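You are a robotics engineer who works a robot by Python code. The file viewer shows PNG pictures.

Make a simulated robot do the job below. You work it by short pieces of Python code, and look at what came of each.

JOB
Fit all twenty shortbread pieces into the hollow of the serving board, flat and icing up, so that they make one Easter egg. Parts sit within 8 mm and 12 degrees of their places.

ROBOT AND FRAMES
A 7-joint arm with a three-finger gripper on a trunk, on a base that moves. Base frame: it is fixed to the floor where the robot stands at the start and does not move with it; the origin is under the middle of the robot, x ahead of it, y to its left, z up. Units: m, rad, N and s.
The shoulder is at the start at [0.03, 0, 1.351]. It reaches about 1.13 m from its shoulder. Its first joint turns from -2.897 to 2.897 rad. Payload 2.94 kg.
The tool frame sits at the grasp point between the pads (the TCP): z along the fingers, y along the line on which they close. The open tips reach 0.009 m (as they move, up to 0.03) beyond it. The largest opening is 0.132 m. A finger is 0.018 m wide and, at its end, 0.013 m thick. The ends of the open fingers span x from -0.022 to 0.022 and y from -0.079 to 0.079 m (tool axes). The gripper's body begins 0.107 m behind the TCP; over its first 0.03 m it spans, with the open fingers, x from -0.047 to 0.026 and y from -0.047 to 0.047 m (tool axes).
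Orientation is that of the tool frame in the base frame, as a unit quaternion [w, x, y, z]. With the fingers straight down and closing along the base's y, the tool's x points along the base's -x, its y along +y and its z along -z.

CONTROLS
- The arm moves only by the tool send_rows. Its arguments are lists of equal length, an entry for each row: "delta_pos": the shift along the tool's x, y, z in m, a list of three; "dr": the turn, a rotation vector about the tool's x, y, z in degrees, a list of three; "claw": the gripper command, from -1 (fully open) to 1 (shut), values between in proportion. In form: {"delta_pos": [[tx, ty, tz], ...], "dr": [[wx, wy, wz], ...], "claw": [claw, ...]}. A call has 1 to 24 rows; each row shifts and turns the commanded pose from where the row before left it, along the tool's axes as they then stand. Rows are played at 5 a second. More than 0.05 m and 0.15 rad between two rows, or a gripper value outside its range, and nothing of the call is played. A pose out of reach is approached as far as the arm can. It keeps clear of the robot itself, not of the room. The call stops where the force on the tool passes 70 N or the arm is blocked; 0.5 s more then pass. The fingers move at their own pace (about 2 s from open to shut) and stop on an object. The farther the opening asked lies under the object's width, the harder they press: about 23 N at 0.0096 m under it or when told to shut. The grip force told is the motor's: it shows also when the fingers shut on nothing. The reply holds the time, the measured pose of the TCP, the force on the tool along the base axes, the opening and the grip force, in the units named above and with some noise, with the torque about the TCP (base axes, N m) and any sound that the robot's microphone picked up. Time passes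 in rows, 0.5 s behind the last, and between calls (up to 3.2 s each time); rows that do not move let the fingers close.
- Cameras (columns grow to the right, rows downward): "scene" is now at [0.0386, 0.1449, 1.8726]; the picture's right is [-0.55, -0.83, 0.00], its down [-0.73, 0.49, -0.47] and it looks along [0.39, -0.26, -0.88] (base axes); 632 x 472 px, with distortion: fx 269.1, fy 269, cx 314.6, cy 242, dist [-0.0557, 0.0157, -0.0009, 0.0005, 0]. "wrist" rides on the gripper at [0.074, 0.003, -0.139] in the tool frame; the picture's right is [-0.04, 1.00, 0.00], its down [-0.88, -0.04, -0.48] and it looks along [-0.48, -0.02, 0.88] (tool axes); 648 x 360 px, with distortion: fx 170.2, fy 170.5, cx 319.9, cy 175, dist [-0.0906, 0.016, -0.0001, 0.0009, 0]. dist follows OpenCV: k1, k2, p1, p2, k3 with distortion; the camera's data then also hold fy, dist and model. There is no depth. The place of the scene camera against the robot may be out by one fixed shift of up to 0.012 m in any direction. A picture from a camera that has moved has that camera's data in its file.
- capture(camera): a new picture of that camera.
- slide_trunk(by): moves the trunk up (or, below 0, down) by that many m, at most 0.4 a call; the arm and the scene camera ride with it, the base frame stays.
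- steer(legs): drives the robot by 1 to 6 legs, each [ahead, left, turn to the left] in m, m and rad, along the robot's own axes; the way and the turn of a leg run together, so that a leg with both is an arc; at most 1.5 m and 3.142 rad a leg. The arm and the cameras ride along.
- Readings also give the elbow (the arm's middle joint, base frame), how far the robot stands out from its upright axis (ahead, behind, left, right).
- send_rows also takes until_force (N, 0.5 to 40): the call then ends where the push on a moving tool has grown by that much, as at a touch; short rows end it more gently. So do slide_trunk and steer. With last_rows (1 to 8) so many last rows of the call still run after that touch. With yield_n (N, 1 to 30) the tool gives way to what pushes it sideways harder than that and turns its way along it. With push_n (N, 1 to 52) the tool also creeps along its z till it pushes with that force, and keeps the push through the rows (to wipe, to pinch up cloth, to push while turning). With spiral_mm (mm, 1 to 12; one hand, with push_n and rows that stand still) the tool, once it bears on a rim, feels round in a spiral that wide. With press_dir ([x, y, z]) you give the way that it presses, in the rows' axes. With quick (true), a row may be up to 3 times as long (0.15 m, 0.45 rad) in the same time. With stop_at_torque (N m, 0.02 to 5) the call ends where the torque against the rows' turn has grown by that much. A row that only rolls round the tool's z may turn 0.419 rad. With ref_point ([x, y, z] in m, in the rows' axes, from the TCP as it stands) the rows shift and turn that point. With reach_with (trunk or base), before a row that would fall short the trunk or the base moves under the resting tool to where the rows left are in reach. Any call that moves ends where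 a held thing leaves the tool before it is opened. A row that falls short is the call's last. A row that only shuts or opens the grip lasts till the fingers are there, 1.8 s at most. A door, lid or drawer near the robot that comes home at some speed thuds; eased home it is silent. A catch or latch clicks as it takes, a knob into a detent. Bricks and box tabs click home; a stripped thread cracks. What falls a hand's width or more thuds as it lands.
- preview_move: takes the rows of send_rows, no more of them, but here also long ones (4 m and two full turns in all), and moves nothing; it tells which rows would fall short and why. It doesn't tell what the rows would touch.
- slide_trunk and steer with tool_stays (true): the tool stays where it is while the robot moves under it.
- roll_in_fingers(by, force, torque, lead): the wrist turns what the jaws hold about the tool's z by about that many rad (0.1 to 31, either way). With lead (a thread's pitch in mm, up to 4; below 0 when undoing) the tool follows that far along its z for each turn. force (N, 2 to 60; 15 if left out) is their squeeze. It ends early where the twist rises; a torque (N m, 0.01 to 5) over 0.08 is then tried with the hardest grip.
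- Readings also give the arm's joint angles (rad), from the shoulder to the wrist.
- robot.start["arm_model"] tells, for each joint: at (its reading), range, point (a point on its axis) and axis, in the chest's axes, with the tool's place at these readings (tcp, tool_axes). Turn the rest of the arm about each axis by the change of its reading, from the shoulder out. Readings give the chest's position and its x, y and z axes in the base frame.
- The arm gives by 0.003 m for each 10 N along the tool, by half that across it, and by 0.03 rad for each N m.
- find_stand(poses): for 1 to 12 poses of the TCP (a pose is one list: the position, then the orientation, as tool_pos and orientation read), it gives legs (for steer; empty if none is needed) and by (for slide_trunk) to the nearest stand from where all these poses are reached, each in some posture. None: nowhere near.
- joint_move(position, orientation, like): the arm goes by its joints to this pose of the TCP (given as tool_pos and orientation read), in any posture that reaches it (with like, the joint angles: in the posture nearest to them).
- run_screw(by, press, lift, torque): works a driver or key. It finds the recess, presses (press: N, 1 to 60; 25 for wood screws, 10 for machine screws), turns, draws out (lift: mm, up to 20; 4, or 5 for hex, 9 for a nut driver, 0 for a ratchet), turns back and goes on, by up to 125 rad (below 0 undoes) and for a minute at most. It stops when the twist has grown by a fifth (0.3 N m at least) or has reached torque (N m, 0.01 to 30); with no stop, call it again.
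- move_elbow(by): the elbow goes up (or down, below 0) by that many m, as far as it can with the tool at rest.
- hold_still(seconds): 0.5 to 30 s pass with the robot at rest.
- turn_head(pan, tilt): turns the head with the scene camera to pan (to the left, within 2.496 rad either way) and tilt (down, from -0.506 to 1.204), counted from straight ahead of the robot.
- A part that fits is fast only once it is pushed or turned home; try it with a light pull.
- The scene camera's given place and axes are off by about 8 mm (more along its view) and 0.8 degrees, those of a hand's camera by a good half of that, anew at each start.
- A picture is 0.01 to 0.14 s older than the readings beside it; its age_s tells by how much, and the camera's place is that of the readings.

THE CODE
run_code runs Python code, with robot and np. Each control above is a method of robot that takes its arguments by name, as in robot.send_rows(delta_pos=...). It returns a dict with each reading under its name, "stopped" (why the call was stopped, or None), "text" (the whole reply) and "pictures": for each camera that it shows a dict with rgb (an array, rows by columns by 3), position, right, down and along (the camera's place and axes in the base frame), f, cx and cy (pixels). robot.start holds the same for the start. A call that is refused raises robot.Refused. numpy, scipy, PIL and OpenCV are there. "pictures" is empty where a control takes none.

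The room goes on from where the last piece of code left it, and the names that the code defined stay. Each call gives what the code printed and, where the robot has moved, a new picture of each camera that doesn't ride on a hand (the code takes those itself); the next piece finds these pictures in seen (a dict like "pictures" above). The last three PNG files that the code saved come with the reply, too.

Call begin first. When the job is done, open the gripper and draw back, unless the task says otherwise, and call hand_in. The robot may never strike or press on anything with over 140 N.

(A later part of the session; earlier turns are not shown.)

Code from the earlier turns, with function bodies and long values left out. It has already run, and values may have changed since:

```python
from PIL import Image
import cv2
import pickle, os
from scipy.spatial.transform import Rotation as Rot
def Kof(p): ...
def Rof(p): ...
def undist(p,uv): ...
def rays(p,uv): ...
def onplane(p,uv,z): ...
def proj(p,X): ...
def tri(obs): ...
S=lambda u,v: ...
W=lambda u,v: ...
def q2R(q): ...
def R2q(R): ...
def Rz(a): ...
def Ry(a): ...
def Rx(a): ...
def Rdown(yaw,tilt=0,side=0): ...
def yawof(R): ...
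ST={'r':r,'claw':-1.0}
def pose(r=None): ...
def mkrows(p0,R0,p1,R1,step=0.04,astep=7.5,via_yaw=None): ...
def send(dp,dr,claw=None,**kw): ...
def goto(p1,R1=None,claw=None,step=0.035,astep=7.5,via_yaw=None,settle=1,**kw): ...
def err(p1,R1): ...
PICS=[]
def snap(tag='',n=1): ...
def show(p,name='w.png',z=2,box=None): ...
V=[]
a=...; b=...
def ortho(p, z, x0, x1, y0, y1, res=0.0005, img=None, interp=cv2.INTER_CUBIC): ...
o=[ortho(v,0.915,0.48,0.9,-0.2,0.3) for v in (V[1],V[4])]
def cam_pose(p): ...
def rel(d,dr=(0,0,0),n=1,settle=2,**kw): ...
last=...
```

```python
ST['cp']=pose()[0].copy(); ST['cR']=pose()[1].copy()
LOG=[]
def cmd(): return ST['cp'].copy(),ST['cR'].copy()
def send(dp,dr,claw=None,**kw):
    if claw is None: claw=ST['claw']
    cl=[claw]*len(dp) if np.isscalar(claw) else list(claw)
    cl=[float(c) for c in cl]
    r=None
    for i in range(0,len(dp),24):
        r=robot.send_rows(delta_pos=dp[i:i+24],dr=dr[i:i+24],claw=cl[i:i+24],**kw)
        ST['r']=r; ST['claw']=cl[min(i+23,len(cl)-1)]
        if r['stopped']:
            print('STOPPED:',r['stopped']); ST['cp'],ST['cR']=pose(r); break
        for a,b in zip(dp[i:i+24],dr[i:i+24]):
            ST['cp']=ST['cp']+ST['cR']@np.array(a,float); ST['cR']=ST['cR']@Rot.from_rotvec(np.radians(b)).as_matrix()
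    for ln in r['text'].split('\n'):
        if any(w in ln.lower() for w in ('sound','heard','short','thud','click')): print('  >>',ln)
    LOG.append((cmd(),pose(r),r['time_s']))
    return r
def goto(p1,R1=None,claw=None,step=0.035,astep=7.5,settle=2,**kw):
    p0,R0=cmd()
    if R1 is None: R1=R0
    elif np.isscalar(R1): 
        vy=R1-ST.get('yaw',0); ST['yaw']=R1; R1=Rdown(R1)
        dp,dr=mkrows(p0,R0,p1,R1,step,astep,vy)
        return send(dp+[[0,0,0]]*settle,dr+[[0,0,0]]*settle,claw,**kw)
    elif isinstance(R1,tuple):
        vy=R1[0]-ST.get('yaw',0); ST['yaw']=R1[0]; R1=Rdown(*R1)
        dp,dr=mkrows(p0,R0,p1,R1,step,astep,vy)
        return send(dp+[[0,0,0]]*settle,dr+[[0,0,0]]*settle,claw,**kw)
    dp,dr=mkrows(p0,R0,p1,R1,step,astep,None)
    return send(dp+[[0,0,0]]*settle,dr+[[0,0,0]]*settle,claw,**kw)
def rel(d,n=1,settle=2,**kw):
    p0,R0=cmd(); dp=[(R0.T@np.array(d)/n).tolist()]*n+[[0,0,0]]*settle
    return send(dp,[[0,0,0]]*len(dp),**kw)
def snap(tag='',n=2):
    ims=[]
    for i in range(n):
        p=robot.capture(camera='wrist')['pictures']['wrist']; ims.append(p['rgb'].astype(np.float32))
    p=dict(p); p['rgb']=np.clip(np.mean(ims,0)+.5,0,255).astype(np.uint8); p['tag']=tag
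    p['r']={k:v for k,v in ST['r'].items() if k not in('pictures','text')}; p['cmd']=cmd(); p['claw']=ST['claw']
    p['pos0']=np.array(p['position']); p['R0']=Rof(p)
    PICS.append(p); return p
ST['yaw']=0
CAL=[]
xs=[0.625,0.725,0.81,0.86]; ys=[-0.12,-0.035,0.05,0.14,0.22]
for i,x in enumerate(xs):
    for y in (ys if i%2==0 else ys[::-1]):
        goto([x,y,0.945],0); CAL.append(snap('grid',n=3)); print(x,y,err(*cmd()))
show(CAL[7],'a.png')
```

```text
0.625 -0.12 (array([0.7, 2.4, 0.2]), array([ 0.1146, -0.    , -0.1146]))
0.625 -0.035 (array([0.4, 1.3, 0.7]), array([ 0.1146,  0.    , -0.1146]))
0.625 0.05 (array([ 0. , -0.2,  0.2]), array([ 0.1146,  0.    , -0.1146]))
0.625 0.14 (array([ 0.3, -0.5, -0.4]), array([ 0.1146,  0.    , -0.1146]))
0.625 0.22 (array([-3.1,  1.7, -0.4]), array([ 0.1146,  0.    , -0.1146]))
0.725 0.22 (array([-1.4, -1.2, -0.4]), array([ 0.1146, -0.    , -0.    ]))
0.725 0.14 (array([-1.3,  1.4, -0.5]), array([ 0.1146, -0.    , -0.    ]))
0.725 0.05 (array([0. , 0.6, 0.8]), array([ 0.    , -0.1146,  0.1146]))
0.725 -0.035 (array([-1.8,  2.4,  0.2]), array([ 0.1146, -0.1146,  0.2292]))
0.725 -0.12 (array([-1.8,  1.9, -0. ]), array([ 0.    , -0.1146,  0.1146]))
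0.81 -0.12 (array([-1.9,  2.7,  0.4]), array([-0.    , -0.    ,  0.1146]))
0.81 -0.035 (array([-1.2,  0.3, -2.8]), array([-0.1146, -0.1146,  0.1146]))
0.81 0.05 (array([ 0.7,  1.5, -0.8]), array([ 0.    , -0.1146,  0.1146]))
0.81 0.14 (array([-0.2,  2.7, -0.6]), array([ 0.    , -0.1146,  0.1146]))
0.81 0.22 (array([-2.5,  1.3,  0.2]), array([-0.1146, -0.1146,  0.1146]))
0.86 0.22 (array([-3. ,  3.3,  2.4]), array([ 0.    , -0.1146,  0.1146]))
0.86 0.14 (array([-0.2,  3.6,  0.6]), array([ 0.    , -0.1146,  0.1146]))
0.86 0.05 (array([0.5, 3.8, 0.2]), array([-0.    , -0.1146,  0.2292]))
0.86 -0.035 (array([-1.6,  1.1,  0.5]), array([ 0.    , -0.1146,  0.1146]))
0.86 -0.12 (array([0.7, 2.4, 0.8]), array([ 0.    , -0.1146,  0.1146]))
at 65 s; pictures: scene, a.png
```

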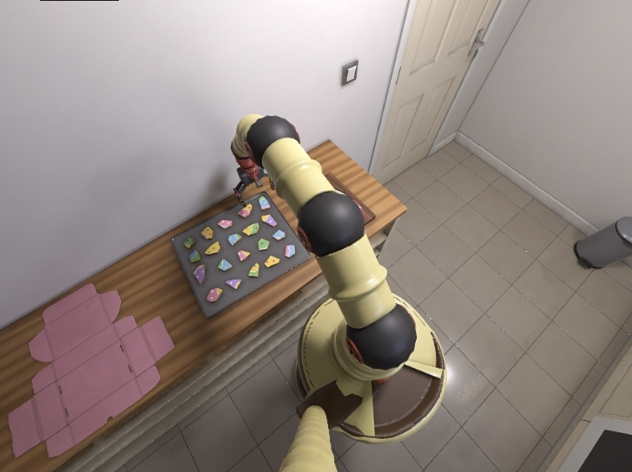

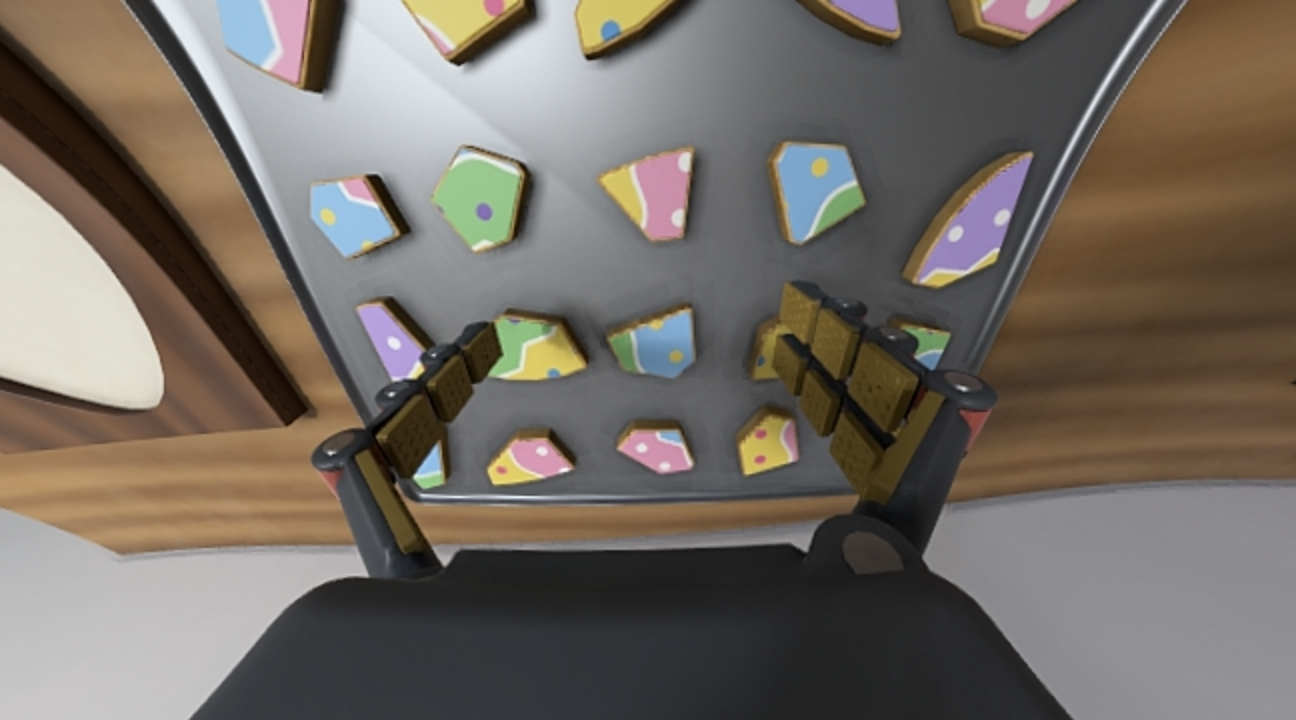

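```python
views=[([0.76,-0.05,0.95],(45,0,0)),([0.80,0.0,0.95],(90,0,0)),([0.68,0.10,0.95],(90,0,0)),([0.70,0.14,0.95],(135,0,0)),([0.74,0.14,0.945],(170,0,0)),([0.74,-0.02,0.945],(170,0,0)),([0.60,0.05,0.95],(170,0,0)),
([0.62,0.05,0.95],(90,0,0)),([0.68,0.05,0.98],(0,20,0)),([0.68,0.05,0.98],(0,-15,0)),([0.68,0.05,0.99],(0,0,18)),([0.68,0.05,0.99],(0,0,-18)),([0.68,0.05,1.06],(0,0,0)),
([0.68,0.05,0.95],(-45,0,0)),([0.64,0.0,0.95],(-90,0,0)),([0.80,0.10,0.95],(-90,0,0)),([0.72,0.0,0.95],(-140,0,0)),([0.70,0.0,0.98],(-90,20,0)),([0.70,0.0,0.98],(0,0,0))]
for T,o in views:
    r=goto(T,o); CAL.append(snap('cal',n=2)); print(T,o,err(*cmd()),r['joint angles'])
show(CAL[24],'a.png'); show(CAL[28],'b.png')
```

```text
[0.76, -0.05, 0.95] (45, 0, 0) (array([-0.5,  0.1,  0.1]), array([0.0182, 0.2555, 0.3895])) [-0.047, 0.723, 0.546, 1.29, 0.0, 0.581, -0.744]
[0.8, 0.0, 0.95] (90, 0, 0) (array([-1.1,  1.4,  0.3]), array([-0.    ,  0.1621, -0.1621])) [-0.117, 0.82, 0.487, 1.168, 0.002, 0.663, -1.454]
[0.68, 0.1, 0.95] (90, 0, 0) (array([-1.7,  1. ,  0.1]), array([ 0.    ,  0.1621, -0.1621])) [-0.311, 0.614, 0.62, 1.422, 0.003, 0.48, -1.26]
[0.7, 0.14, 0.95] (135, 0, 0) (array([-2. ,  1.1, -0.9]), array([-0.124 ,  0.2993,  0.2273])) [-0.363, 0.679, 0.581, 1.337, 0.002, 0.543, -1.998]
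[0.74, 0.14, 0.945] (170, 0, 0) (array([-2.5,  1.6,  0.3]), array([-0.1042,  0.1242,  0.13  ])) [-0.342, 0.763, 0.536, 1.234, 0.005, 0.606, -2.628]
[0.74, -0.02, 0.945] (170, 0, 0) (array([-0.3,  1.1, -0.6]), array([-0.1042,  0.1242,  0.0158])) [-0.098, 0.691, 0.585, 1.323, 0.003, 0.541, -2.871]
[0.6, 0.05, 0.95] (170, 0, 0) (array([ 0.2,  2.6, -0. ]), array([-0.1042,  0.1242,  0.0158])) [-0.267, 0.466, 0.733, 1.621, 0.007, 0.316, -2.704]
[0.62, 0.05, 0.95] (90, 0, 0) (array([-1. ,  1.1,  0.1]), array([ 0.    ,  0.1621, -0.3242])) [-0.255, 0.497, 0.714, 1.578, 0.002, 0.351, -1.314]
[0.68, 0.05, 0.98] (0, 20, 0) (array([0. , 1.4, 0.6]), array([0.0597, 0.0359, 0.3385])) [-0.197, 0.763, 0.518, 1.225, 0.082, 0.976, 0.133]
[0.68, 0.05, 0.98] (0, -15, 0) (array([-0.4,  0.1,  0.9]), array([ 0.0987, -0.1741,  0.1286])) [-0.26, 0.347, 0.878, 1.508, -0.429, 0.159, 0.674]
[0.68, 0.05, 0.99] (0, 0, 18) (array([-0.8,  1.2,  0.3]), array([0.1679, 0.1311, 0.0952])) [-0.363, 0.538, 0.728, 1.318, -0.45, 0.719, 0.726]
[0.68, 0.05, 0.99] (0, 0, -18) (array([-1. ,  0.7, -0.1]), array([ 0.1896, -0.2444,  0.0774])) [-0.082, 0.438, 0.82, 1.381, 0.627, 0.557, -0.464]
[0.68, 0.05, 1.06] (0, 0, 0) (array([ 0.1,  0. , -0.6]), array([ 0.4584, -0.1146,  0.    ])) [-0.225, 0.36, 0.695, 1.464, 0.012, 0.616, 0.216]
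[0.68, 0.05, 0.95] (-45, 0, 0) (array([-1. ,  1.8, -0.9]), array([-0.2555, -0.0182, -0.0282])) [-0.23, 0.529, 0.749, 1.379, -0.003, 0.48, 1.019]
[0.64, 0.0, 0.95] (-90, 0, 0) (array([-1. ,  1.8, -1.1]), array([-0.081, -0.081,  0.   ])) [-0.154, 0.442, 0.805, 1.492, -0.002, 0.4, 1.726]
[0.8, 0.1, 0.95] (-90, 0, 0) (array([-0.8,  1.4,  0.3]), array([-0.162, -0.   ,  0.081])) [-0.26, 0.827, 0.555, 1.031, -0.002, 0.724, 1.831]
[0.72, 0.0, 0.95] (-140, 0, 0) (array([-0.2,  1.7, -0.8]), array([ 0.1469, -0.0685,  0.1327])) [-0.133, 0.595, 0.705, 1.304, 0.007, 0.531, 2.569]
[0.7, 0.0, 0.98] (-90, 20, 0) (array([0. , 1.8, 0. ]), array([0.124 , 0.0798, 0.0141])) [0.023, 0.449, 0.883, 1.257, 0.607, 0.651, 1.04]
[0.7, 0.0, 0.98] (0, 0, 0) (array([0.6, 1.5, 0.4]), array([ 0.1146, -0.    ,  0.4584])) [-0.136, 0.422, 0.874, 1.262, 0.005, 0.576, 0.126]
at 106 s; pictures: scene, a.png, b.png
```

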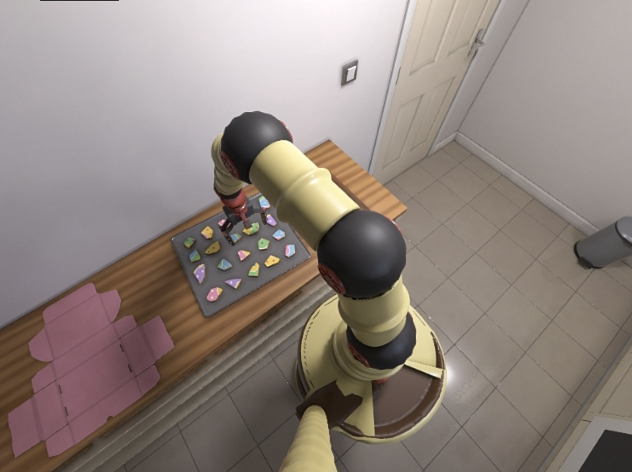

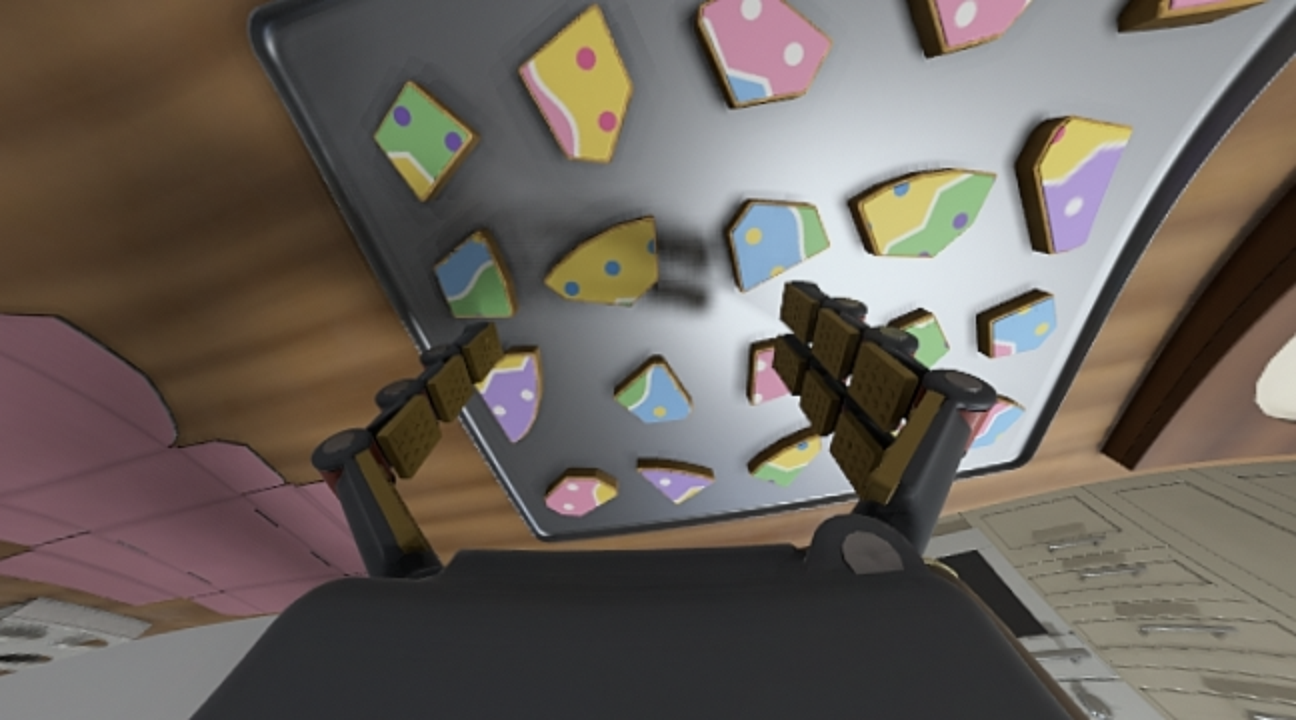

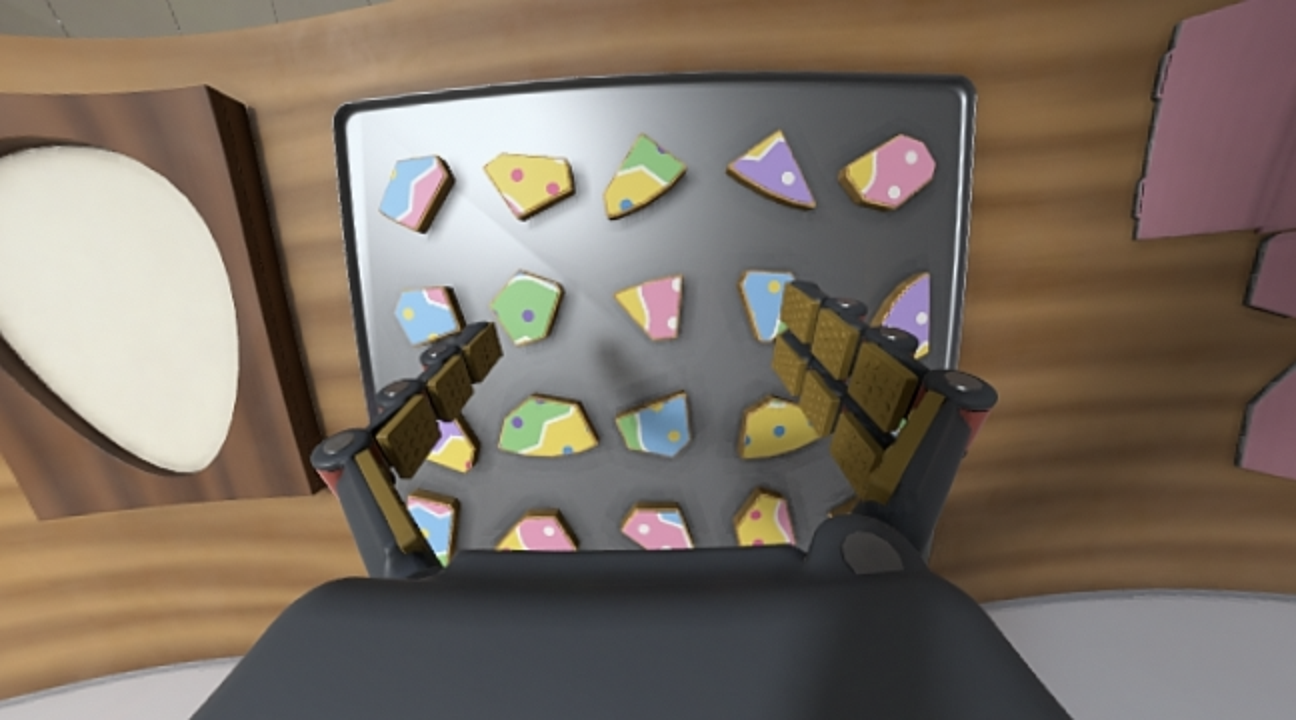

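```python
pickle.dump(PICS,open('pics.pkl','wb'))
GM=np.zeros((360,648),np.uint8)
for poly in [[(505,318),(465,316),(450,338),(415,346),(412,372),(372,384),(370,420),(325,428),(306,455),(335,520),(360,575),(300,590),(180,720),(1085,720),(975,590),(935,565),(1002,400),(985,366),(925,362),(918,326),(872,318),(862,294),(828,290),(818,277),(776,278),(768,340),(772,380),(800,410),(828,440),(856,508),(815,522),(803,540),(455,545),(445,562),(408,484),(445,445),(445,422),(476,405),(478,386),(508,360)]]:
    cv2.fillPoly(GM,[(np.array(poly)/2).round().astype(np.int32)],255)
GM=cv2.dilate(GM,np.ones((3,3),np.uint8))
VALID=(255-GM); VALID[:2]=0;VALID[-2:]=0;VALID[:,:2]=0;VALID[:,-2:]=0
def mosaic(views,z,box,res=0.0005,sig=0.03,valid=None):
    x0,x1,y0,y1=box
    xs=x1-(np.arange(int(round((x1-x0)/res)))+.5)*res; ys=y1-(np.arange(int(round((y1-y0)/res)))+.5)*res
    X,Y=np.meshgrid(xs,ys,indexing='ij'); acc=0;ws=1e-30
    for v in views:
        im=ortho(v,z,*box,res=res).astype(np.float32); m=ortho(v,z,*box,res=res,img=v.get('valid',VALID) if valid is None else valid,interp=cv2.INTER_LINEAR)>250
        d2=(X-v['position'][0])**2+(Y-v['position'][1])**2
        w=m*np.exp(-d2/(2*sig*sig)); acc=acc+im*w[...,None]; ws=ws+w
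    return (acc/ws[...,None]).astype(np.uint8)
TB=(0.48,0.9,-0.2,0.3)
M=mosaic(CAL[:20],0.898,TB,sig=0.012)
Image.fromarray(M).resize((1500,1260),Image.BICUBIC).save('a.png')
```

```text
at 106 s; pictures: a.png
```

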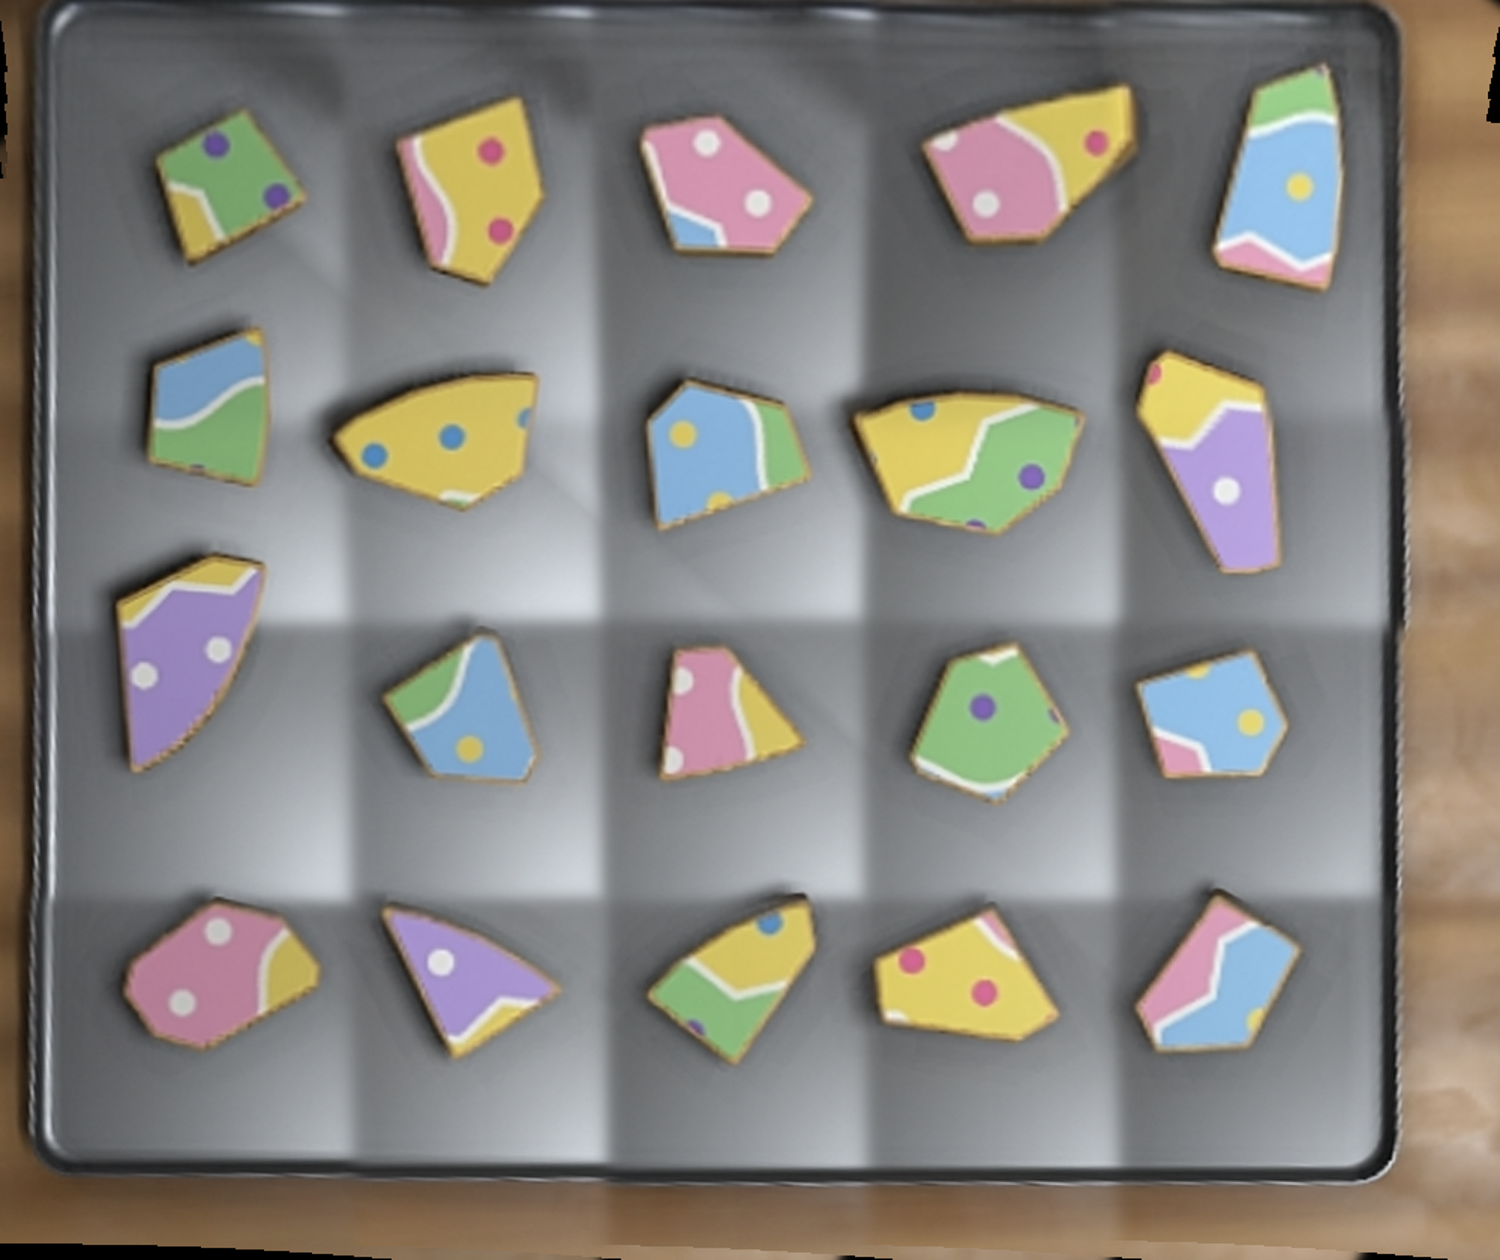

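```python
from scipy.optimize import least_squares
m2w=lambda u,v:np.array([0.9-(v+.5)/3000,0.3-(u+.5)/3000])
dots=[(216,145),(490,151),(500,231),(706,143),(758,203),(986,204),(1096,143),(1299,186),(374,456),(452,437),(683,434),(1031,477),(1226,490),(218,650),(144,676),(469,749),(982,707),(1250,722),(218,931),(181,1002),(440,962),(911,961),(984,993)]
LM=np.array([[*m2w(*d),0.898] for d in dots])
def patch(v,X,h,res=0.00025,**kw): return ortho(v,X[2],X[0]-h,X[0]+h,X[1]-h,X[1]+h,res=res,**kw)
def tmpl(X,h=0.0065):
    d=[np.hypot(*(np.array(v['position'][:2])-X[:2])) for v in CAL[:20]]
    return mosaic(CAL[:20],X[2],(X[0]-h,X[0]+h,X[1]-h,X[1]+h),res=0.00025,sig=0.012)
TM=[tmpl(X) for X in LM]
def finddot(v,X,T,srch=0.009,valid=None):
    h=0.0065+srch; res=0.00025
    c=(X-np.array(v['position']))
    if np.hypot(c[0],c[1])>1.25*abs(c[2]): return None
    im=patch(v,X,h); m=patch(v,X,h,img=v.get('valid',VALID) if valid is None else valid,interp=cv2.INTER_LINEAR)
    cc=cv2.matchTemplate(im,T,cv2.TM_CCOEFF_NORMED); _,mx,_,loc=cv2.minMaxLoc(cc)
    if mx<0.75: return None
    cx,cy=loc[0]+T.shape[1]/2-.5,loc[1]+T.shape[0]/2-.5
    yy,xx=np.mgrid[:im.shape[0],:im.shape[1]]; f=im.astype(float)
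    for it in range(4):
        rr=np.hypot(xx-cx,yy-cy)*res
        if m[rr<0.0068].min()<250: return None
        c1=np.median(f[rr<0.002],0); c0=np.median(f[(rr>0.0055)&(rr<0.0068)],0)
        if np.linalg.norm(c1-c0)<25: return None
        al=np.clip(((f-c0)@(c1-c0)/np.sum((c1-c0)**2)-0.25)/0.5,0,1)*(rr<0.0058)
        cx,cy=(al*xx).sum()/al.sum(),(al*yy).sum()/al.sum()
    area=al.sum()*res*res*1e6
    if not 40<area<80: return None
    Xn=np.array([X[0]+h-(cy+.5)*res,X[1]+h-(cx+.5)*res,X[2]])
    return proj(v,Xn)[0]
OBS=[]
for i,v in enumerate(CAL):
    for j,X in enumerate(LM):
        uv=finddot(v,X,TM[j])
        if uv is not None: OBS.append((i,j,uv))
print(len(OBS),np.bincount([o[0] for o in OBS]))
# free camera poses, landmarks; weak priors to fix the gauge
def setpose(v,x):
    w=dict(v); w['position']=v['pos0']+x[:3]; R=v['R0']@Rot.from_rotvec(x[3:6]).as_matrix(); w['right'],w['down'],w['along']=R.T; return w
oi=np.array([o[0] for o in OBS]);oj=np.array([o[1] for o in OBS]);ouv=np.array([o[2] for o in OBS])
def projc(c,v,intr=None):
    x=c[:,0]/c[:,2]; y=c[:,1]/c[:,2]; k1,k2,p1,p2,k3=v['dist']; f,fy,cx,cy=v['f'],v['fy'],v['cx'],v['cy']
    if intr is not None: f+=intr[0];fy+=intr[0]+intr[5];cx+=intr[1];cy+=intr[2];k1+=intr[3];k2+=intr[4]
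    r2=x*x+y*y; rad=1+k1*r2+k2*r2*r2
    return np.c_[f*(x*rad+2*p1*x*y+p2*(r2+2*x*x))+cx,fy*(y*rad+p1*(r2+2*y*y)+2*p2*x*y)+cy]
N=len(CAL);P0=np.array([v['pos0'] for v in CAL]);R0s=np.array([v['R0'] for v in CAL])
def unpack(x):
    he=x[:6];intr=x[6:12];d=x[12:12+6*N].reshape(N,6);L=x[12+6*N:].reshape(-1,3)
    Pc=P0+R0s@he[:3]+d[:,:3]; Rc=Rot.from_rotvec(d[:,3:]).as_matrix()@R0s@Rot.from_rotvec(he[3:]).as_matrix()
    return he,intr,d,L,Pc,Rc
def resid(x,wi=1):
    he,intr,d,L,Pc,Rc=unpack(x)
    c=np.einsum('ni,nij->nj',L[oj]-Pc[oi],Rc[oi])
    return np.r_[(projc(c,CAL[0],intr)-ouv).ravel()/0.12,d[:,:3].ravel()/0.001,d[:,3:].ravel()/0.003,he[:3]/0.01,he[3:]/0.02,intr/np.array([2,2,2,.02,.01,.5])*wi,(L[:,2]-L[:,2].mean())/0.0005]
for wi in (1000,1):
    x0=np.r_[np.zeros(12+6*N),LM.ravel()]
    sol=least_squares(resid,x0,args=(wi,),loss='soft_l1',x_scale='jac')
    he,intr,d,L,Pc,Rc=unpack(sol.x); e=sol.fun[:2*len(OBS)]*.12
    print('rms px',np.sqrt(np.mean(e**2)),'he',he[:3]*1000,np.degrees(he[3:]),'intr',intr); print('d std',d.std(0)*1000); print('z',L[:,2].mean(),L[:,2].std())
print(np.c_[d[:,:3]*1000,np.degrees(d[:,3:])])
```

```text
387 [ 5  7 10  9  8  8 14 12 10  6  5  7  9 10  6  8  9 12 11  8 12 14 12  7  5  0  1  9 13 11 17 18 19 10  9 12 12 14 18]
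rms px 1.3167227885936097 he [2.8904 3.0091 4.1152] [-0.4102 -0.2645  0.1265] intr [ 0.0001 -0.0002 -0.0002 -0.     -0.     -0.    ]
d std [0.5735 0.6028 0.7588 1.1717 1.4714 1.0987]
z 0.8979591492892122 0.00012332314985363492
rms px 1.3263836106856142 he [2.2957 2.6063 4.2757] [-0.3437 -0.3277  0.1424] intr [ 0.191  -0.6071 -0.4328 -0.0001  0.0001 -0.0804]
d std [0.539  0.602  0.7461 1.0106 1.3146 0.972 ]
z 0.8977571886218191 9.747323313543891e-05
[[-0.1301 -0.5879  1.0931 -0.0331 -0.014   0.0306]
 [ 0.608  -0.4341 -0.0269 -0.0431  0.0968  0.0219]
 [ 1.1015  0.3986  0.6513 -0.0535 -0.0102  0.0005]
 [-0.4914 -0.6414 -0.1755 -0.0253 -0.088  -0.0573]
 [-0.5432  0.5147  0.029  -0.1439  0.1573 -0.0803]
 [ 0.5835  0.647   0.6732 -0.0625  0.0861 -0.0244]
 [ 0.1213 -0.9361 -0.7682 -0.015  -0.0206  0.0479]
 [-0.0953  0.1081 -1.0041  0.0608 -0.0474  0.0358]
 [ 0.0343 -0.3823 -1.0854  0.0795  0.04   -0.0459]
 [-0.5355 -0.6878  0.9781 -0.0871  0.054   0.0613]
 [ 0.495   0.7684 -0.7236 -0.0313 -0.0561  0.0019]
 [-0.063   0.5129 -0.4214 -0.0347 -0.2396 -0.0645]
 [-0.3347 -0.4159 -0.9597 -0.0249 -0.0422 -0.0534]
 [-0.1714 -0.5477  0.0155 -0.0195 -0.0086 -0.0001]
 [ 0.342   0.0728  0.1021  0.0323 -0.1388  0.0056]
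 [-0.4097  0.3677 -0.7345  0.0726  0.0661 -0.0577]
 [-0.205   0.1536 -1.4722  0.0234 -0.076  -0.0226]
 [-0.9665 -0.8582  0.497   0.1154 -0.0619 -0.0255]
 [ 0.5725  0.4727  0.9017  0.0295  0.0464  0.0389]
 [-0.1421 -1.1235 -0.1068 -0.0723  0.0163  0.0239]
 [-0.8244  1.1437  0.9907  0.0498 -0.0599  0.0375]
 [ 0.0468  0.0426  0.2279  0.0167 -0.0545 -0.0809]
 [ 0.3603 -0.7525  0.1355  0.0424  0.0038 -0.0361]
 [ 0.461   1.0486 -0.7143  0.088   0.1109  0.0896]
 [ 0.2677 -0.8198 -0.1321 -0.0341 -0.0958  0.0453]
 [-0.     -0.      0.     -0.      0.     -0.    ]
 [ 0.2357 -0.3435 -0.4662 -0.0818 -0.0393 -0.0107]
 [ 0.1788  0.4729  0.694   0.0231 -0.0096 -0.0676]
 [ 0.6376  0.4768 -0.714  -0.0169  0.0596 -0.1196]
 [ 0.5348 -0.1531 -0.8276 -0.0135  0.0985 -0.0378]
 [-0.4498  0.3153 -0.1781  0.0224  0.0473  0.0197]
 [-0.554   1.0941  0.3422  0.0612  0.0066  0.0087]
 [ 0.0169 -0.3047  0.7685  0.0642  0.0478  0.098 ]
 [ 1.0753  0.2829 -0.2457 -0.0164  0.0282 -0.0553]
 [-0.34   -1.0406  0.7256  0.0989  0.0034  0.0093]
 [-0.6912  0.1971  2.1888 -0.0845 -0.0283 -0.0415]
 [-1.2082  0.3006 -0.3619  0.0124 -0.0744  0.1114]
 [ 0.9164 -0.0804  0.8694  0.0734 -0.0488  0.0452]
 [-0.3307  0.4473  0.0346 -0.0151 -0.1124  0.1305]]
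at 106 s; pictures: none, as the robot has not moved
```

```python
def apply(v,P,R): v['position']=P.copy(); v['right'],v['down'],v['along']=R.T.copy()
sol=least_squares(resid,sol.x,args=(1000,),loss='cauchy',x_scale='jac'); he,intr,d,L,Pc,Rc=unpack(sol.x)
for it in range(2):
    for v,P,R in zip(CAL,Pc,Rc): apply(v,P,R)
    LM=L.copy(); TM=[tmpl(X) for X in LM]
    OBS=[]
    for i,v in enumerate(CAL):
        for j,X in enumerate(LM):
            uv=finddot(v,X,TM[j],srch=0.003 if it else 0.005)
            if uv is not None: OBS.append((i,j,uv))
    oi=np.array([o[0] for o in OBS]);oj=np.array([o[1] for o in OBS]);ouv=np.array([o[2] for o in OBS])
    for wi in (1,1000):
        sol=least_squares(resid,sol.x,args=(wi,),loss='cauchy',x_scale='jac')
        he,intr,d,L,Pc,Rc=unpack(sol.x); e=sol.fun[:2*len(OBS)]*.12
        print(len(OBS),'rms px',np.sqrt(np.mean(e**2)),'he',he[:3]*1000,np.degrees(he[3:]),'intr',intr); print('d std',d.std(0)*1000); print('z',L[:,2].mean(),L[:,2].std())
for v,P,R in zip(CAL,Pc,Rc): apply(v,P,R)
LM=L.copy()
# nominal camera in tool frame
tc=np.mean([q2R(v['r']['orientation']).T@(v['pos0']-np.array(v['r']['tool_pos'])) for v in CAL],0)
Rtc=Rot.from_matrix([q2R(v['r']['orientation']).T@v['R0'] for v in CAL]).mean().as_matrix()
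print(tc,Rtc)
tc1=tc+Rtc@he[:3]; Rtc1=Rtc@Rot.from_rotvec(he[3:]).as_matrix(); print(tc1)
E=[]
for v in CAL:
    Rt=Rof(v)@Rtc1.T; pt=v['position']-Rt@tc1
    E.append(np.r_[(pt-v['cmd'][0])*1000,np.degrees(Rot.from_matrix(Rt@v['cmd'][1].T).as_rotvec()),(pt-v['r']['tool_pos'])*1000])
E=np.array(E); print(np.round(E,2)); print(E.mean(0),E.std(0))
```

```text
413 rms px 0.10460307162795784 he [2.277  2.8792 3.6388] [-0.4072 -0.3368  0.145 ] intr [ 0.2706 -0.6065 -0.2706 -0.0003  0.0001 -0.0983]
d std [0.5427 0.6305 0.7919 0.8566 1.2316 1.0191]
z 0.8983716514005833 9.576850523401204e-05
413 rms px 0.10460784373836529 he [2.2787 2.4709 4.2319] [-0.3552 -0.3323  0.1445] intr [-0.     -0.5913 -0.607  -0.      0.     -0.    ]
d std [0.5444 0.6305 0.7913 0.8461 1.3155 1.012 ]
z 0.8979813425854072 9.895814153711231e-05
405 rms px 0.27564400077892354 he [2.2805 2.8808 3.6835] [-0.3994 -0.3379  0.1417] intr [ 0.2471 -0.6063 -0.279  -0.0002  0.0001 -0.1024]
d std [0.5443 0.6304 0.7847 0.8473 1.2526 1.0096]
z 0.8983177725952116 6.33678336425092e-05
405 rms px 0.2757849609289931 he [2.2844 2.4683 4.2401] [-0.3515 -0.3335  0.1408] intr [-0.     -0.5906 -0.6102 -0.      0.     -0.    ]
d std [0.5463 0.6294 0.7847 0.8457 1.3308 1.0016]
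z 0.8979401720528881 7.057548951175812e-05
[ 0.0738  0.003  -0.1394] [[-0.0439 -0.8791 -0.4746]
 [ 0.999  -0.0386 -0.0209]
 [ 0.     -0.4751  0.8799]]
[ 0.0695  0.0051 -0.1368]
[[ 0.51  2.39  1.33  0.2  -0.15 -0.04 -0.19 -0.01  1.13]
 [-0.06  1.43  1.94  0.12 -0.05 -0.03 -0.46  0.13  1.24]
 [ 0.22  0.1   0.86  0.08 -0.04 -0.02  0.22  0.3   0.66]
 [-1.03 -0.58  0.26  0.16 -0.02 -0.04 -1.33 -0.08  0.66]
 [-1.88  0.13 -0.61  0.13 -0.01 -0.04  1.22 -1.57 -0.21]
 [-0.73 -0.9  -0.49  0.13  0.06 -0.04  0.67  0.3  -0.09]
 [-1.05  1.32 -0.9   0.21 -0.01 -0.01  0.25 -0.08 -0.4 ]
 [-1.16  1.31 -0.1   0.   -0.02  0.1  -1.16  0.71 -0.9 ]
 [-1.34  2.02 -0.16  0.13 -0.02  0.08  0.46 -0.38 -0.36]
 [-1.6   2.86 -0.05  0.01 -0.06  0.13  0.2   0.96 -0.05]
 [-1.39  2.14  0.64  0.04  0.01  0.09  0.51 -0.56  0.24]
 [-0.88  0.95 -2.65 -0.11 -0.23  0.04  0.32  0.65  0.15]
 [ 0.71  1.2  -1.47  0.03 -0.06  0.05  0.01 -0.3  -0.67]
 [-0.81  2.66 -1.18 -0.07 -0.07  0.06 -0.61 -0.04 -0.58]
 [-2.21  1.   -0.06  0.   -0.06  0.02  0.29 -0.3  -0.26]
 [-2.27  1.9   2.21  0.06 -0.01  0.05  0.73 -1.4  -0.19]
 [-1.18  2.88  0.5   0.11 -0.04  0.09 -0.98 -0.72 -0.1 ]
 [ 0.11  2.88  0.83  0.12 -0.01  0.12 -0.39 -0.92  0.63]
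 [-1.41  1.81  1.29  0.04  0.01  0.09  0.19  0.71  0.79]
 [ 0.09  2.41  0.46  0.06 -0.04  0.09 -0.61  0.01 -0.34]
 [-0.3   1.21  1.74 -0.05  0.16  0.4   0.2   1.11  1.64]
 [-1.73  1.26  0.86  0.1   0.14 -0.06 -0.63 -0.14  0.56]
 [-0.87  0.25 -0.49  0.08  0.19 -0.11  0.83 -0.75 -0.59]
 [-1.71  1.49 -0.92 -0.09  0.41  0.33  0.29  0.39 -0.02]
 [-1.87  1.28  0.37  0.09  0.25  0.1   0.63 -0.32  0.07]
 [-1.27  2.56 -0.06  0.05  0.28 -0.02 -0.97  1.46  0.54]
 [-0.64  1.95 -0.31  0.06  0.26 -0.11 -0.84 -0.65 -0.31]
 [-1.13  0.48 -0.08 -0.03  0.16 -0.22 -0.13 -0.62 -0.18]
 [-0.66  1.73 -0.11  0.14  0.08  0.34 -0.66  0.33 -0.71]
 [ 0.94  1.47  0.03  0.03 -0.21  0.12  1.34  1.37 -0.87]
 [-0.61  0.83  0.89  0.12  0.14  0.2   0.19 -0.37  0.59]
 [-0.64  1.52 -0.41  0.09 -0.2   0.04  0.36  0.82 -0.31]
 [-0.28  0.73 -0.85  0.41 -0.1  -0.02 -0.38  0.73 -0.25]
 [-1.35  1.1  -0.3  -0.16 -0.06 -0.08 -0.35 -0.7   0.6 ]
 [-0.86  0.14 -0.49 -0.1   0.03 -0.04  0.14 -1.66  0.61]
 [ 0.04  1.31 -0.19 -0.13 -0.    0.12  0.84 -0.09 -0.49]
 [-0.51  1.42 -0.64  0.09 -0.03  0.11 -0.31 -0.28  0.16]
 [ 0.28  0.95 -0.18  0.17  0.11  0.12  0.28 -0.85 -0.18]
 [-0.63  1.26  0.29  0.1  -0.06  0.58 -1.23 -0.24 -0.11]]
[-0.7982  1.3547  0.0468  0.0618  0.0181  0.0667 -0.0264 -0.0786  0.0545] [0.779  0.8917 0.9349 0.1057 0.1347 0.1466 0.6573 0.7374 0.5862]
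at 106 s; pictures: none, as the robot has not moved
```

```python
def resid2(x):
    x=x.copy(); x[6:12]=[0,-.5,-.5,0,0,0]; return resid(x,0)
sol=least_squares(resid2,sol.x,loss='cauchy',x_scale=1e-3); sol.x[6:12]=[0,-.5,-.5,0,0,0]
he,intr,d,L,Pc,Rc=unpack(sol.x); e=sol.fun[:2*len(OBS)]*.12; print(np.median(abs(e)),he,L[:,2].mean())
HE=he.copy(); LM=L.copy(); ZT=L[:,2].mean()
tc1=tc+Rtc@he[:3]; Rtc1=Rtc@Rot.from_rotvec(he[3:]).as_matrix()
for v,P,R in zip(CAL,Pc,Rc): apply(v,P,R); v['cx']=319.4; v['cy']=174.5
print(np.polyfit(LM[:,0],LM[:,2],1),np.polyfit(LM[:,1],LM[:,2],1))
def snap(tag='',n=2):
    ims=[]
    for i in range(n):
        p=robot.capture(camera='wrist')['pictures']['wrist']; ims.append(p['rgb'].astype(np.float32))
    p=dict(p); p['rgb']=np.clip(np.mean(ims,0)+.5,0,255).astype(np.uint8); p['tag']=tag
    p['r']={k:v for k,v in ST['r'].items() if k not in('pictures','text')}; p['cmd']=cmd(); p['claw']=ST['claw']
    p['pos0']=np.array(p['position']); p['R0']=Rof(p); p['cx']=319.4; p['cy']=174.5
    apply(p,p['pos0']+p['R0']@HE[:3],p['R0']@Rot.from_rotvec(HE[3:]).as_matrix())
    PICS.append(p); return p
def toolof(v):
    Rt=Rof(v)@Rtc1.T; return v['position']-Rt@tc1,Rt
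cent=[(228,185),(472,185),(720,185),(1030,160),(1285,185),(208,405),(445,435),(715,450),(970,455),(1220,455),(185,650),(470,715),(720,720),(988,720),(1210,715),(220,975),(465,980),(735,980),(965,980),(1220,975)]
C0=np.array([[*m2w(*c),ZT] for c in cent])
def stack(X,h=0.05,res=0.00025,maxtan=0.75,views=None):
    out=[]
    for v in (views or CAL):
        c=X-v['position']
        if np.hypot(c[0],c[1])>maxtan*abs(c[2]) or abs(c[2])>0.26: continue
        if v is CAL[25] or v is CAL[26]: continue
        im=patch(v,X,h,res).astype(np.float32); m=patch(v,X,h,res,img=v.get('valid',VALID),interp=cv2.INTER_LINEAR)>250
        im[~m]=np.nan; out.append(im)
    return np.array(out)
import warnings; warnings.filterwarnings('ignore')
STK=[stack(X) for X in C0]; print([len(a) for a in STK])
MED=[np.nan_to_num(np.nanmedian(a,0)).astype(np.uint8) for a in STK]
Image.fromarray(np.vstack([np.hstack(MED[5*i:5*i+5]) for i in range(4)])).save('a.png')
```

```text
0.024627405022783933 [ 0.0024  0.0026  0.0041 -0.0064 -0.0057  0.0024] 0.8980298799188856
[-0.0003  0.8982] [0.0002 0.898 ]
[6, 10, 12, 8, 5, 7, 17, 22, 20, 10, 8, 20, 22, 23, 15, 6, 13, 16, 16, 8]
at 106 s; pictures: a.png
```

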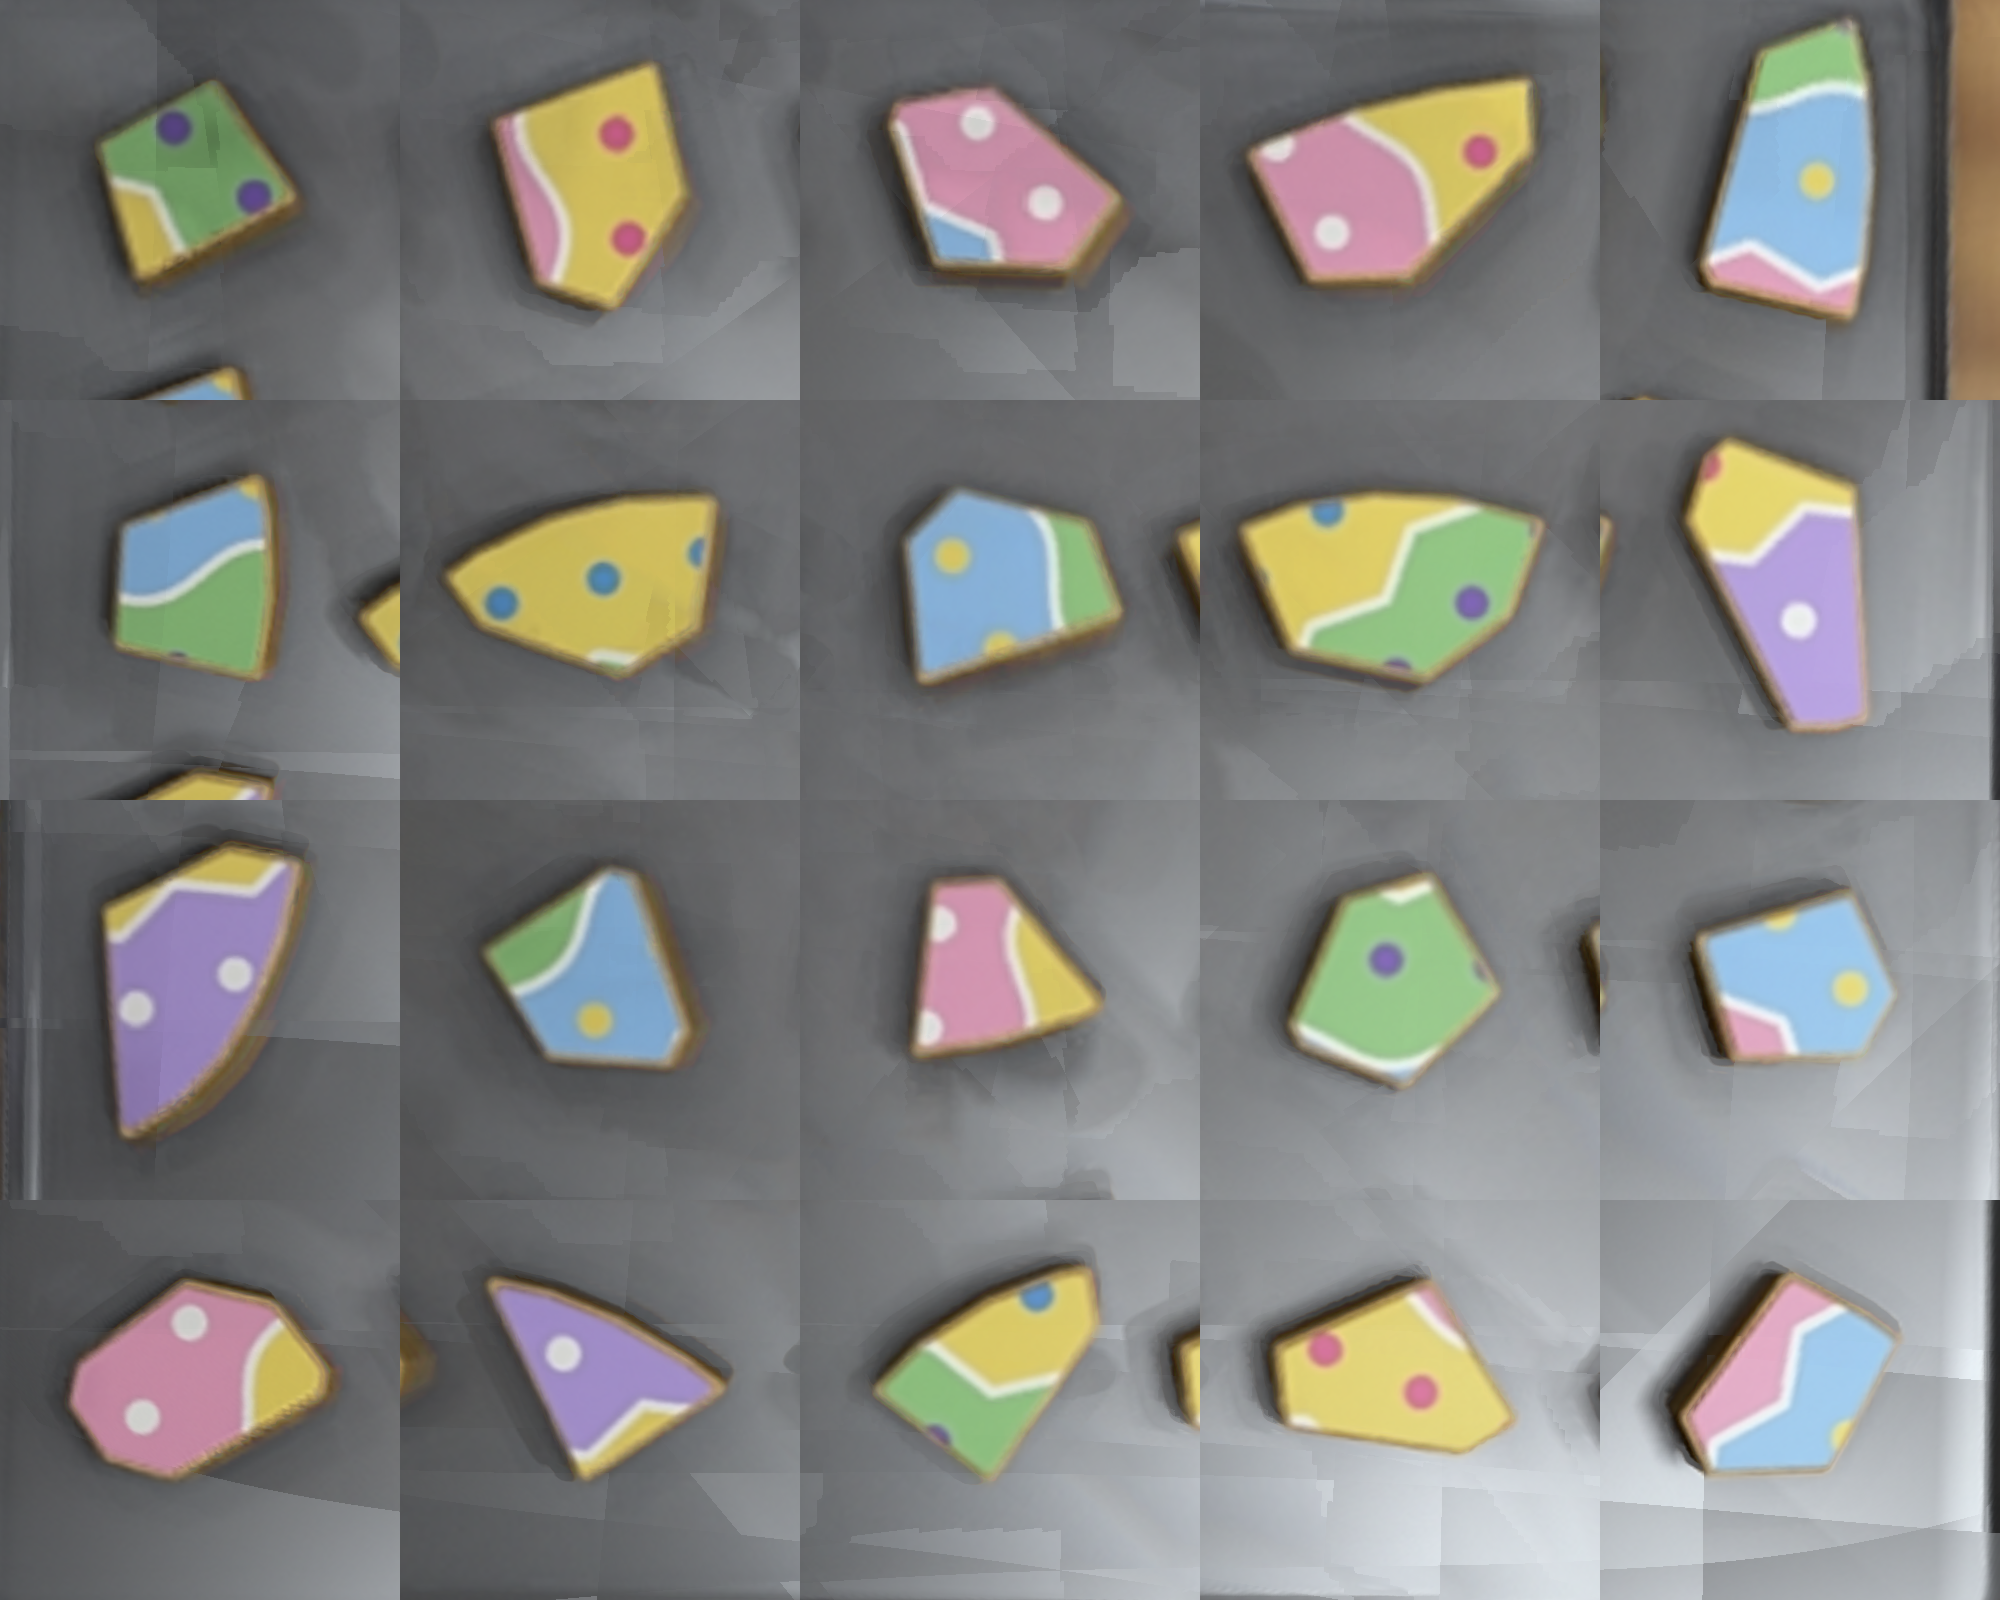

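```python
BV=[]
views=[([0.62,-0.22,0.99],(0,0,0)),([0.60,-0.36,0.96],(0,0,0)),([0.68,-0.36,0.96],(0,0,0)),([0.76,-0.36,0.96],(0,0,0)),([0.68,-0.36,1.03],(0,0,0)),([0.68,-0.45,0.98],(0,0,0)),([0.64,-0.36,0.97],(80,0,0)),([0.64,-0.30,1.0],(80,0,0)),([0.62,-0.36,0.97],(135,0,0)),([0.64,-0.36,0.97],(-90,0,0)),([0.64,-0.42,1.0],(-90,0,0)),([0.62,-0.36,0.97],(-175,0,0)),([0.54,-0.35,0.97],(-175,0,0)),([0.66,-0.36,1.0],(0,20,0))]
for T,o in views:
    r=goto(T,o); BV.append(snap('board',n=3)); print(T,o,err(*cmd()),r['joint angles'])
show(BV[2],'a.png'); show(BV[9],'b.png'); show(BV[0],'c.png')
```

```text
[0.62, -0.22, 0.99] (0, 0, 0) (array([ 0.8,  1.8, -2. ]), array([0.2292, 0.    , 0.3438])) [0.272, 0.264, 0.941, 1.438, 0.007, 0.497, -0.283]
[0.6, -0.36, 0.96] (0, 0, 0) (array([ 0.7, -0.8,  0.4]), array([0.2292, 0.    , 0.3438])) [0.531, 0.396, 0.906, 1.323, 0.009, 0.515, -0.545]
[0.68, -0.36, 0.96] (0, 0, 0) (array([-1.1,  0.1,  0.2]), array([0.2292, 0.    , 0.3438])) [0.466, 0.552, 0.808, 1.154, 0.007, 0.625, -0.476]
[0.76, -0.36, 0.96] (0, 0, 0) (array([-0.5,  0.9, -1.8]), array([0.2292, 0.    , 0.3438])) [0.414, 0.742, 0.681, 0.958, 0.005, 0.757, -0.422]
[0.68, -0.36, 1.03] (0, 0, 0) (array([-1.3,  0.1, -1.3]), array([0.2292, 0.    , 0.3438])) [0.466, 0.445, 0.771, 1.213, 0.007, 0.709, -0.475]
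[0.68, -0.45, 0.98] (0, 0, 0) (array([ 0.8,  1.7, -0.9]), array([0.2292, 0.    , 0.3438])) [0.583, 0.639, 0.719, 1.058, 0.007, 0.724, -0.593]
[0.64, -0.36, 0.97] (80, 0, 0) (array([ 0.7,  0.2, -1.9]), array([0.1755, 0.1473, 0.0219])) [0.494, 0.454, 0.834, 1.269, 0.003, 0.583, -1.895]
[0.64, -0.3, 1.0] (80, 0, 0) (array([ 0.8,  0.9, -1.6]), array([0.1755, 0.1473, 0.0219])) [0.398, 0.358, 0.855, 1.356, 0.002, 0.571, -1.796]
[0.62, -0.36, 0.97] (135, 0, 0) (array([ 1.1,  0.1, -0.3]), array([-0.1059,  0.0439,  0.3332])) [0.508, 0.429, 0.855, 1.311, -0.002, 0.541, -2.868]
[0.64, -0.36, 0.97] (-90, 0, 0) (array([ 0.7,  1. , -0.9]), array([ 0.162, -0.162,  0.081])) [0.494, 0.482, 0.803, 1.295, 0.009, 0.557, 1.07]
[0.64, -0.42, 1.0] (-90, 0, 0) (array([ 0.5, -0.3, -1.8]), array([0.081 , 0.081 , 0.1621])) [0.579, 0.501, 0.744, 1.243, 0.003, 0.651, 0.984]
[0.62, -0.36, 0.97] (-175, 0, 0) (array([ 0.6,  0.9, -2.1]), array([0.229 , 0.01  , 0.0438])) [0.511, 0.44, 0.812, 1.349, 0.01, 0.541, 2.534]
[0.54, -0.35, 0.97] (-175, 0, 0) (array([ 0.7,  1.5, -0.9]), array([0.229 , 0.01  , 0.1583])) [0.569, 0.307, 0.895, 1.524, 0.012, 0.414, 2.471]
[0.66, -0.36, 1.0] (0, 20, 0) (array([-0.4, -0. , -2.4]), array([ 0.0199, -0.077 ,  0.1128])) [0.417, 0.695, 0.66, 1.026, -0.157, 1.08, -0.323]
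at 142 s; pictures: scene, a.png, b.png, c.png
```

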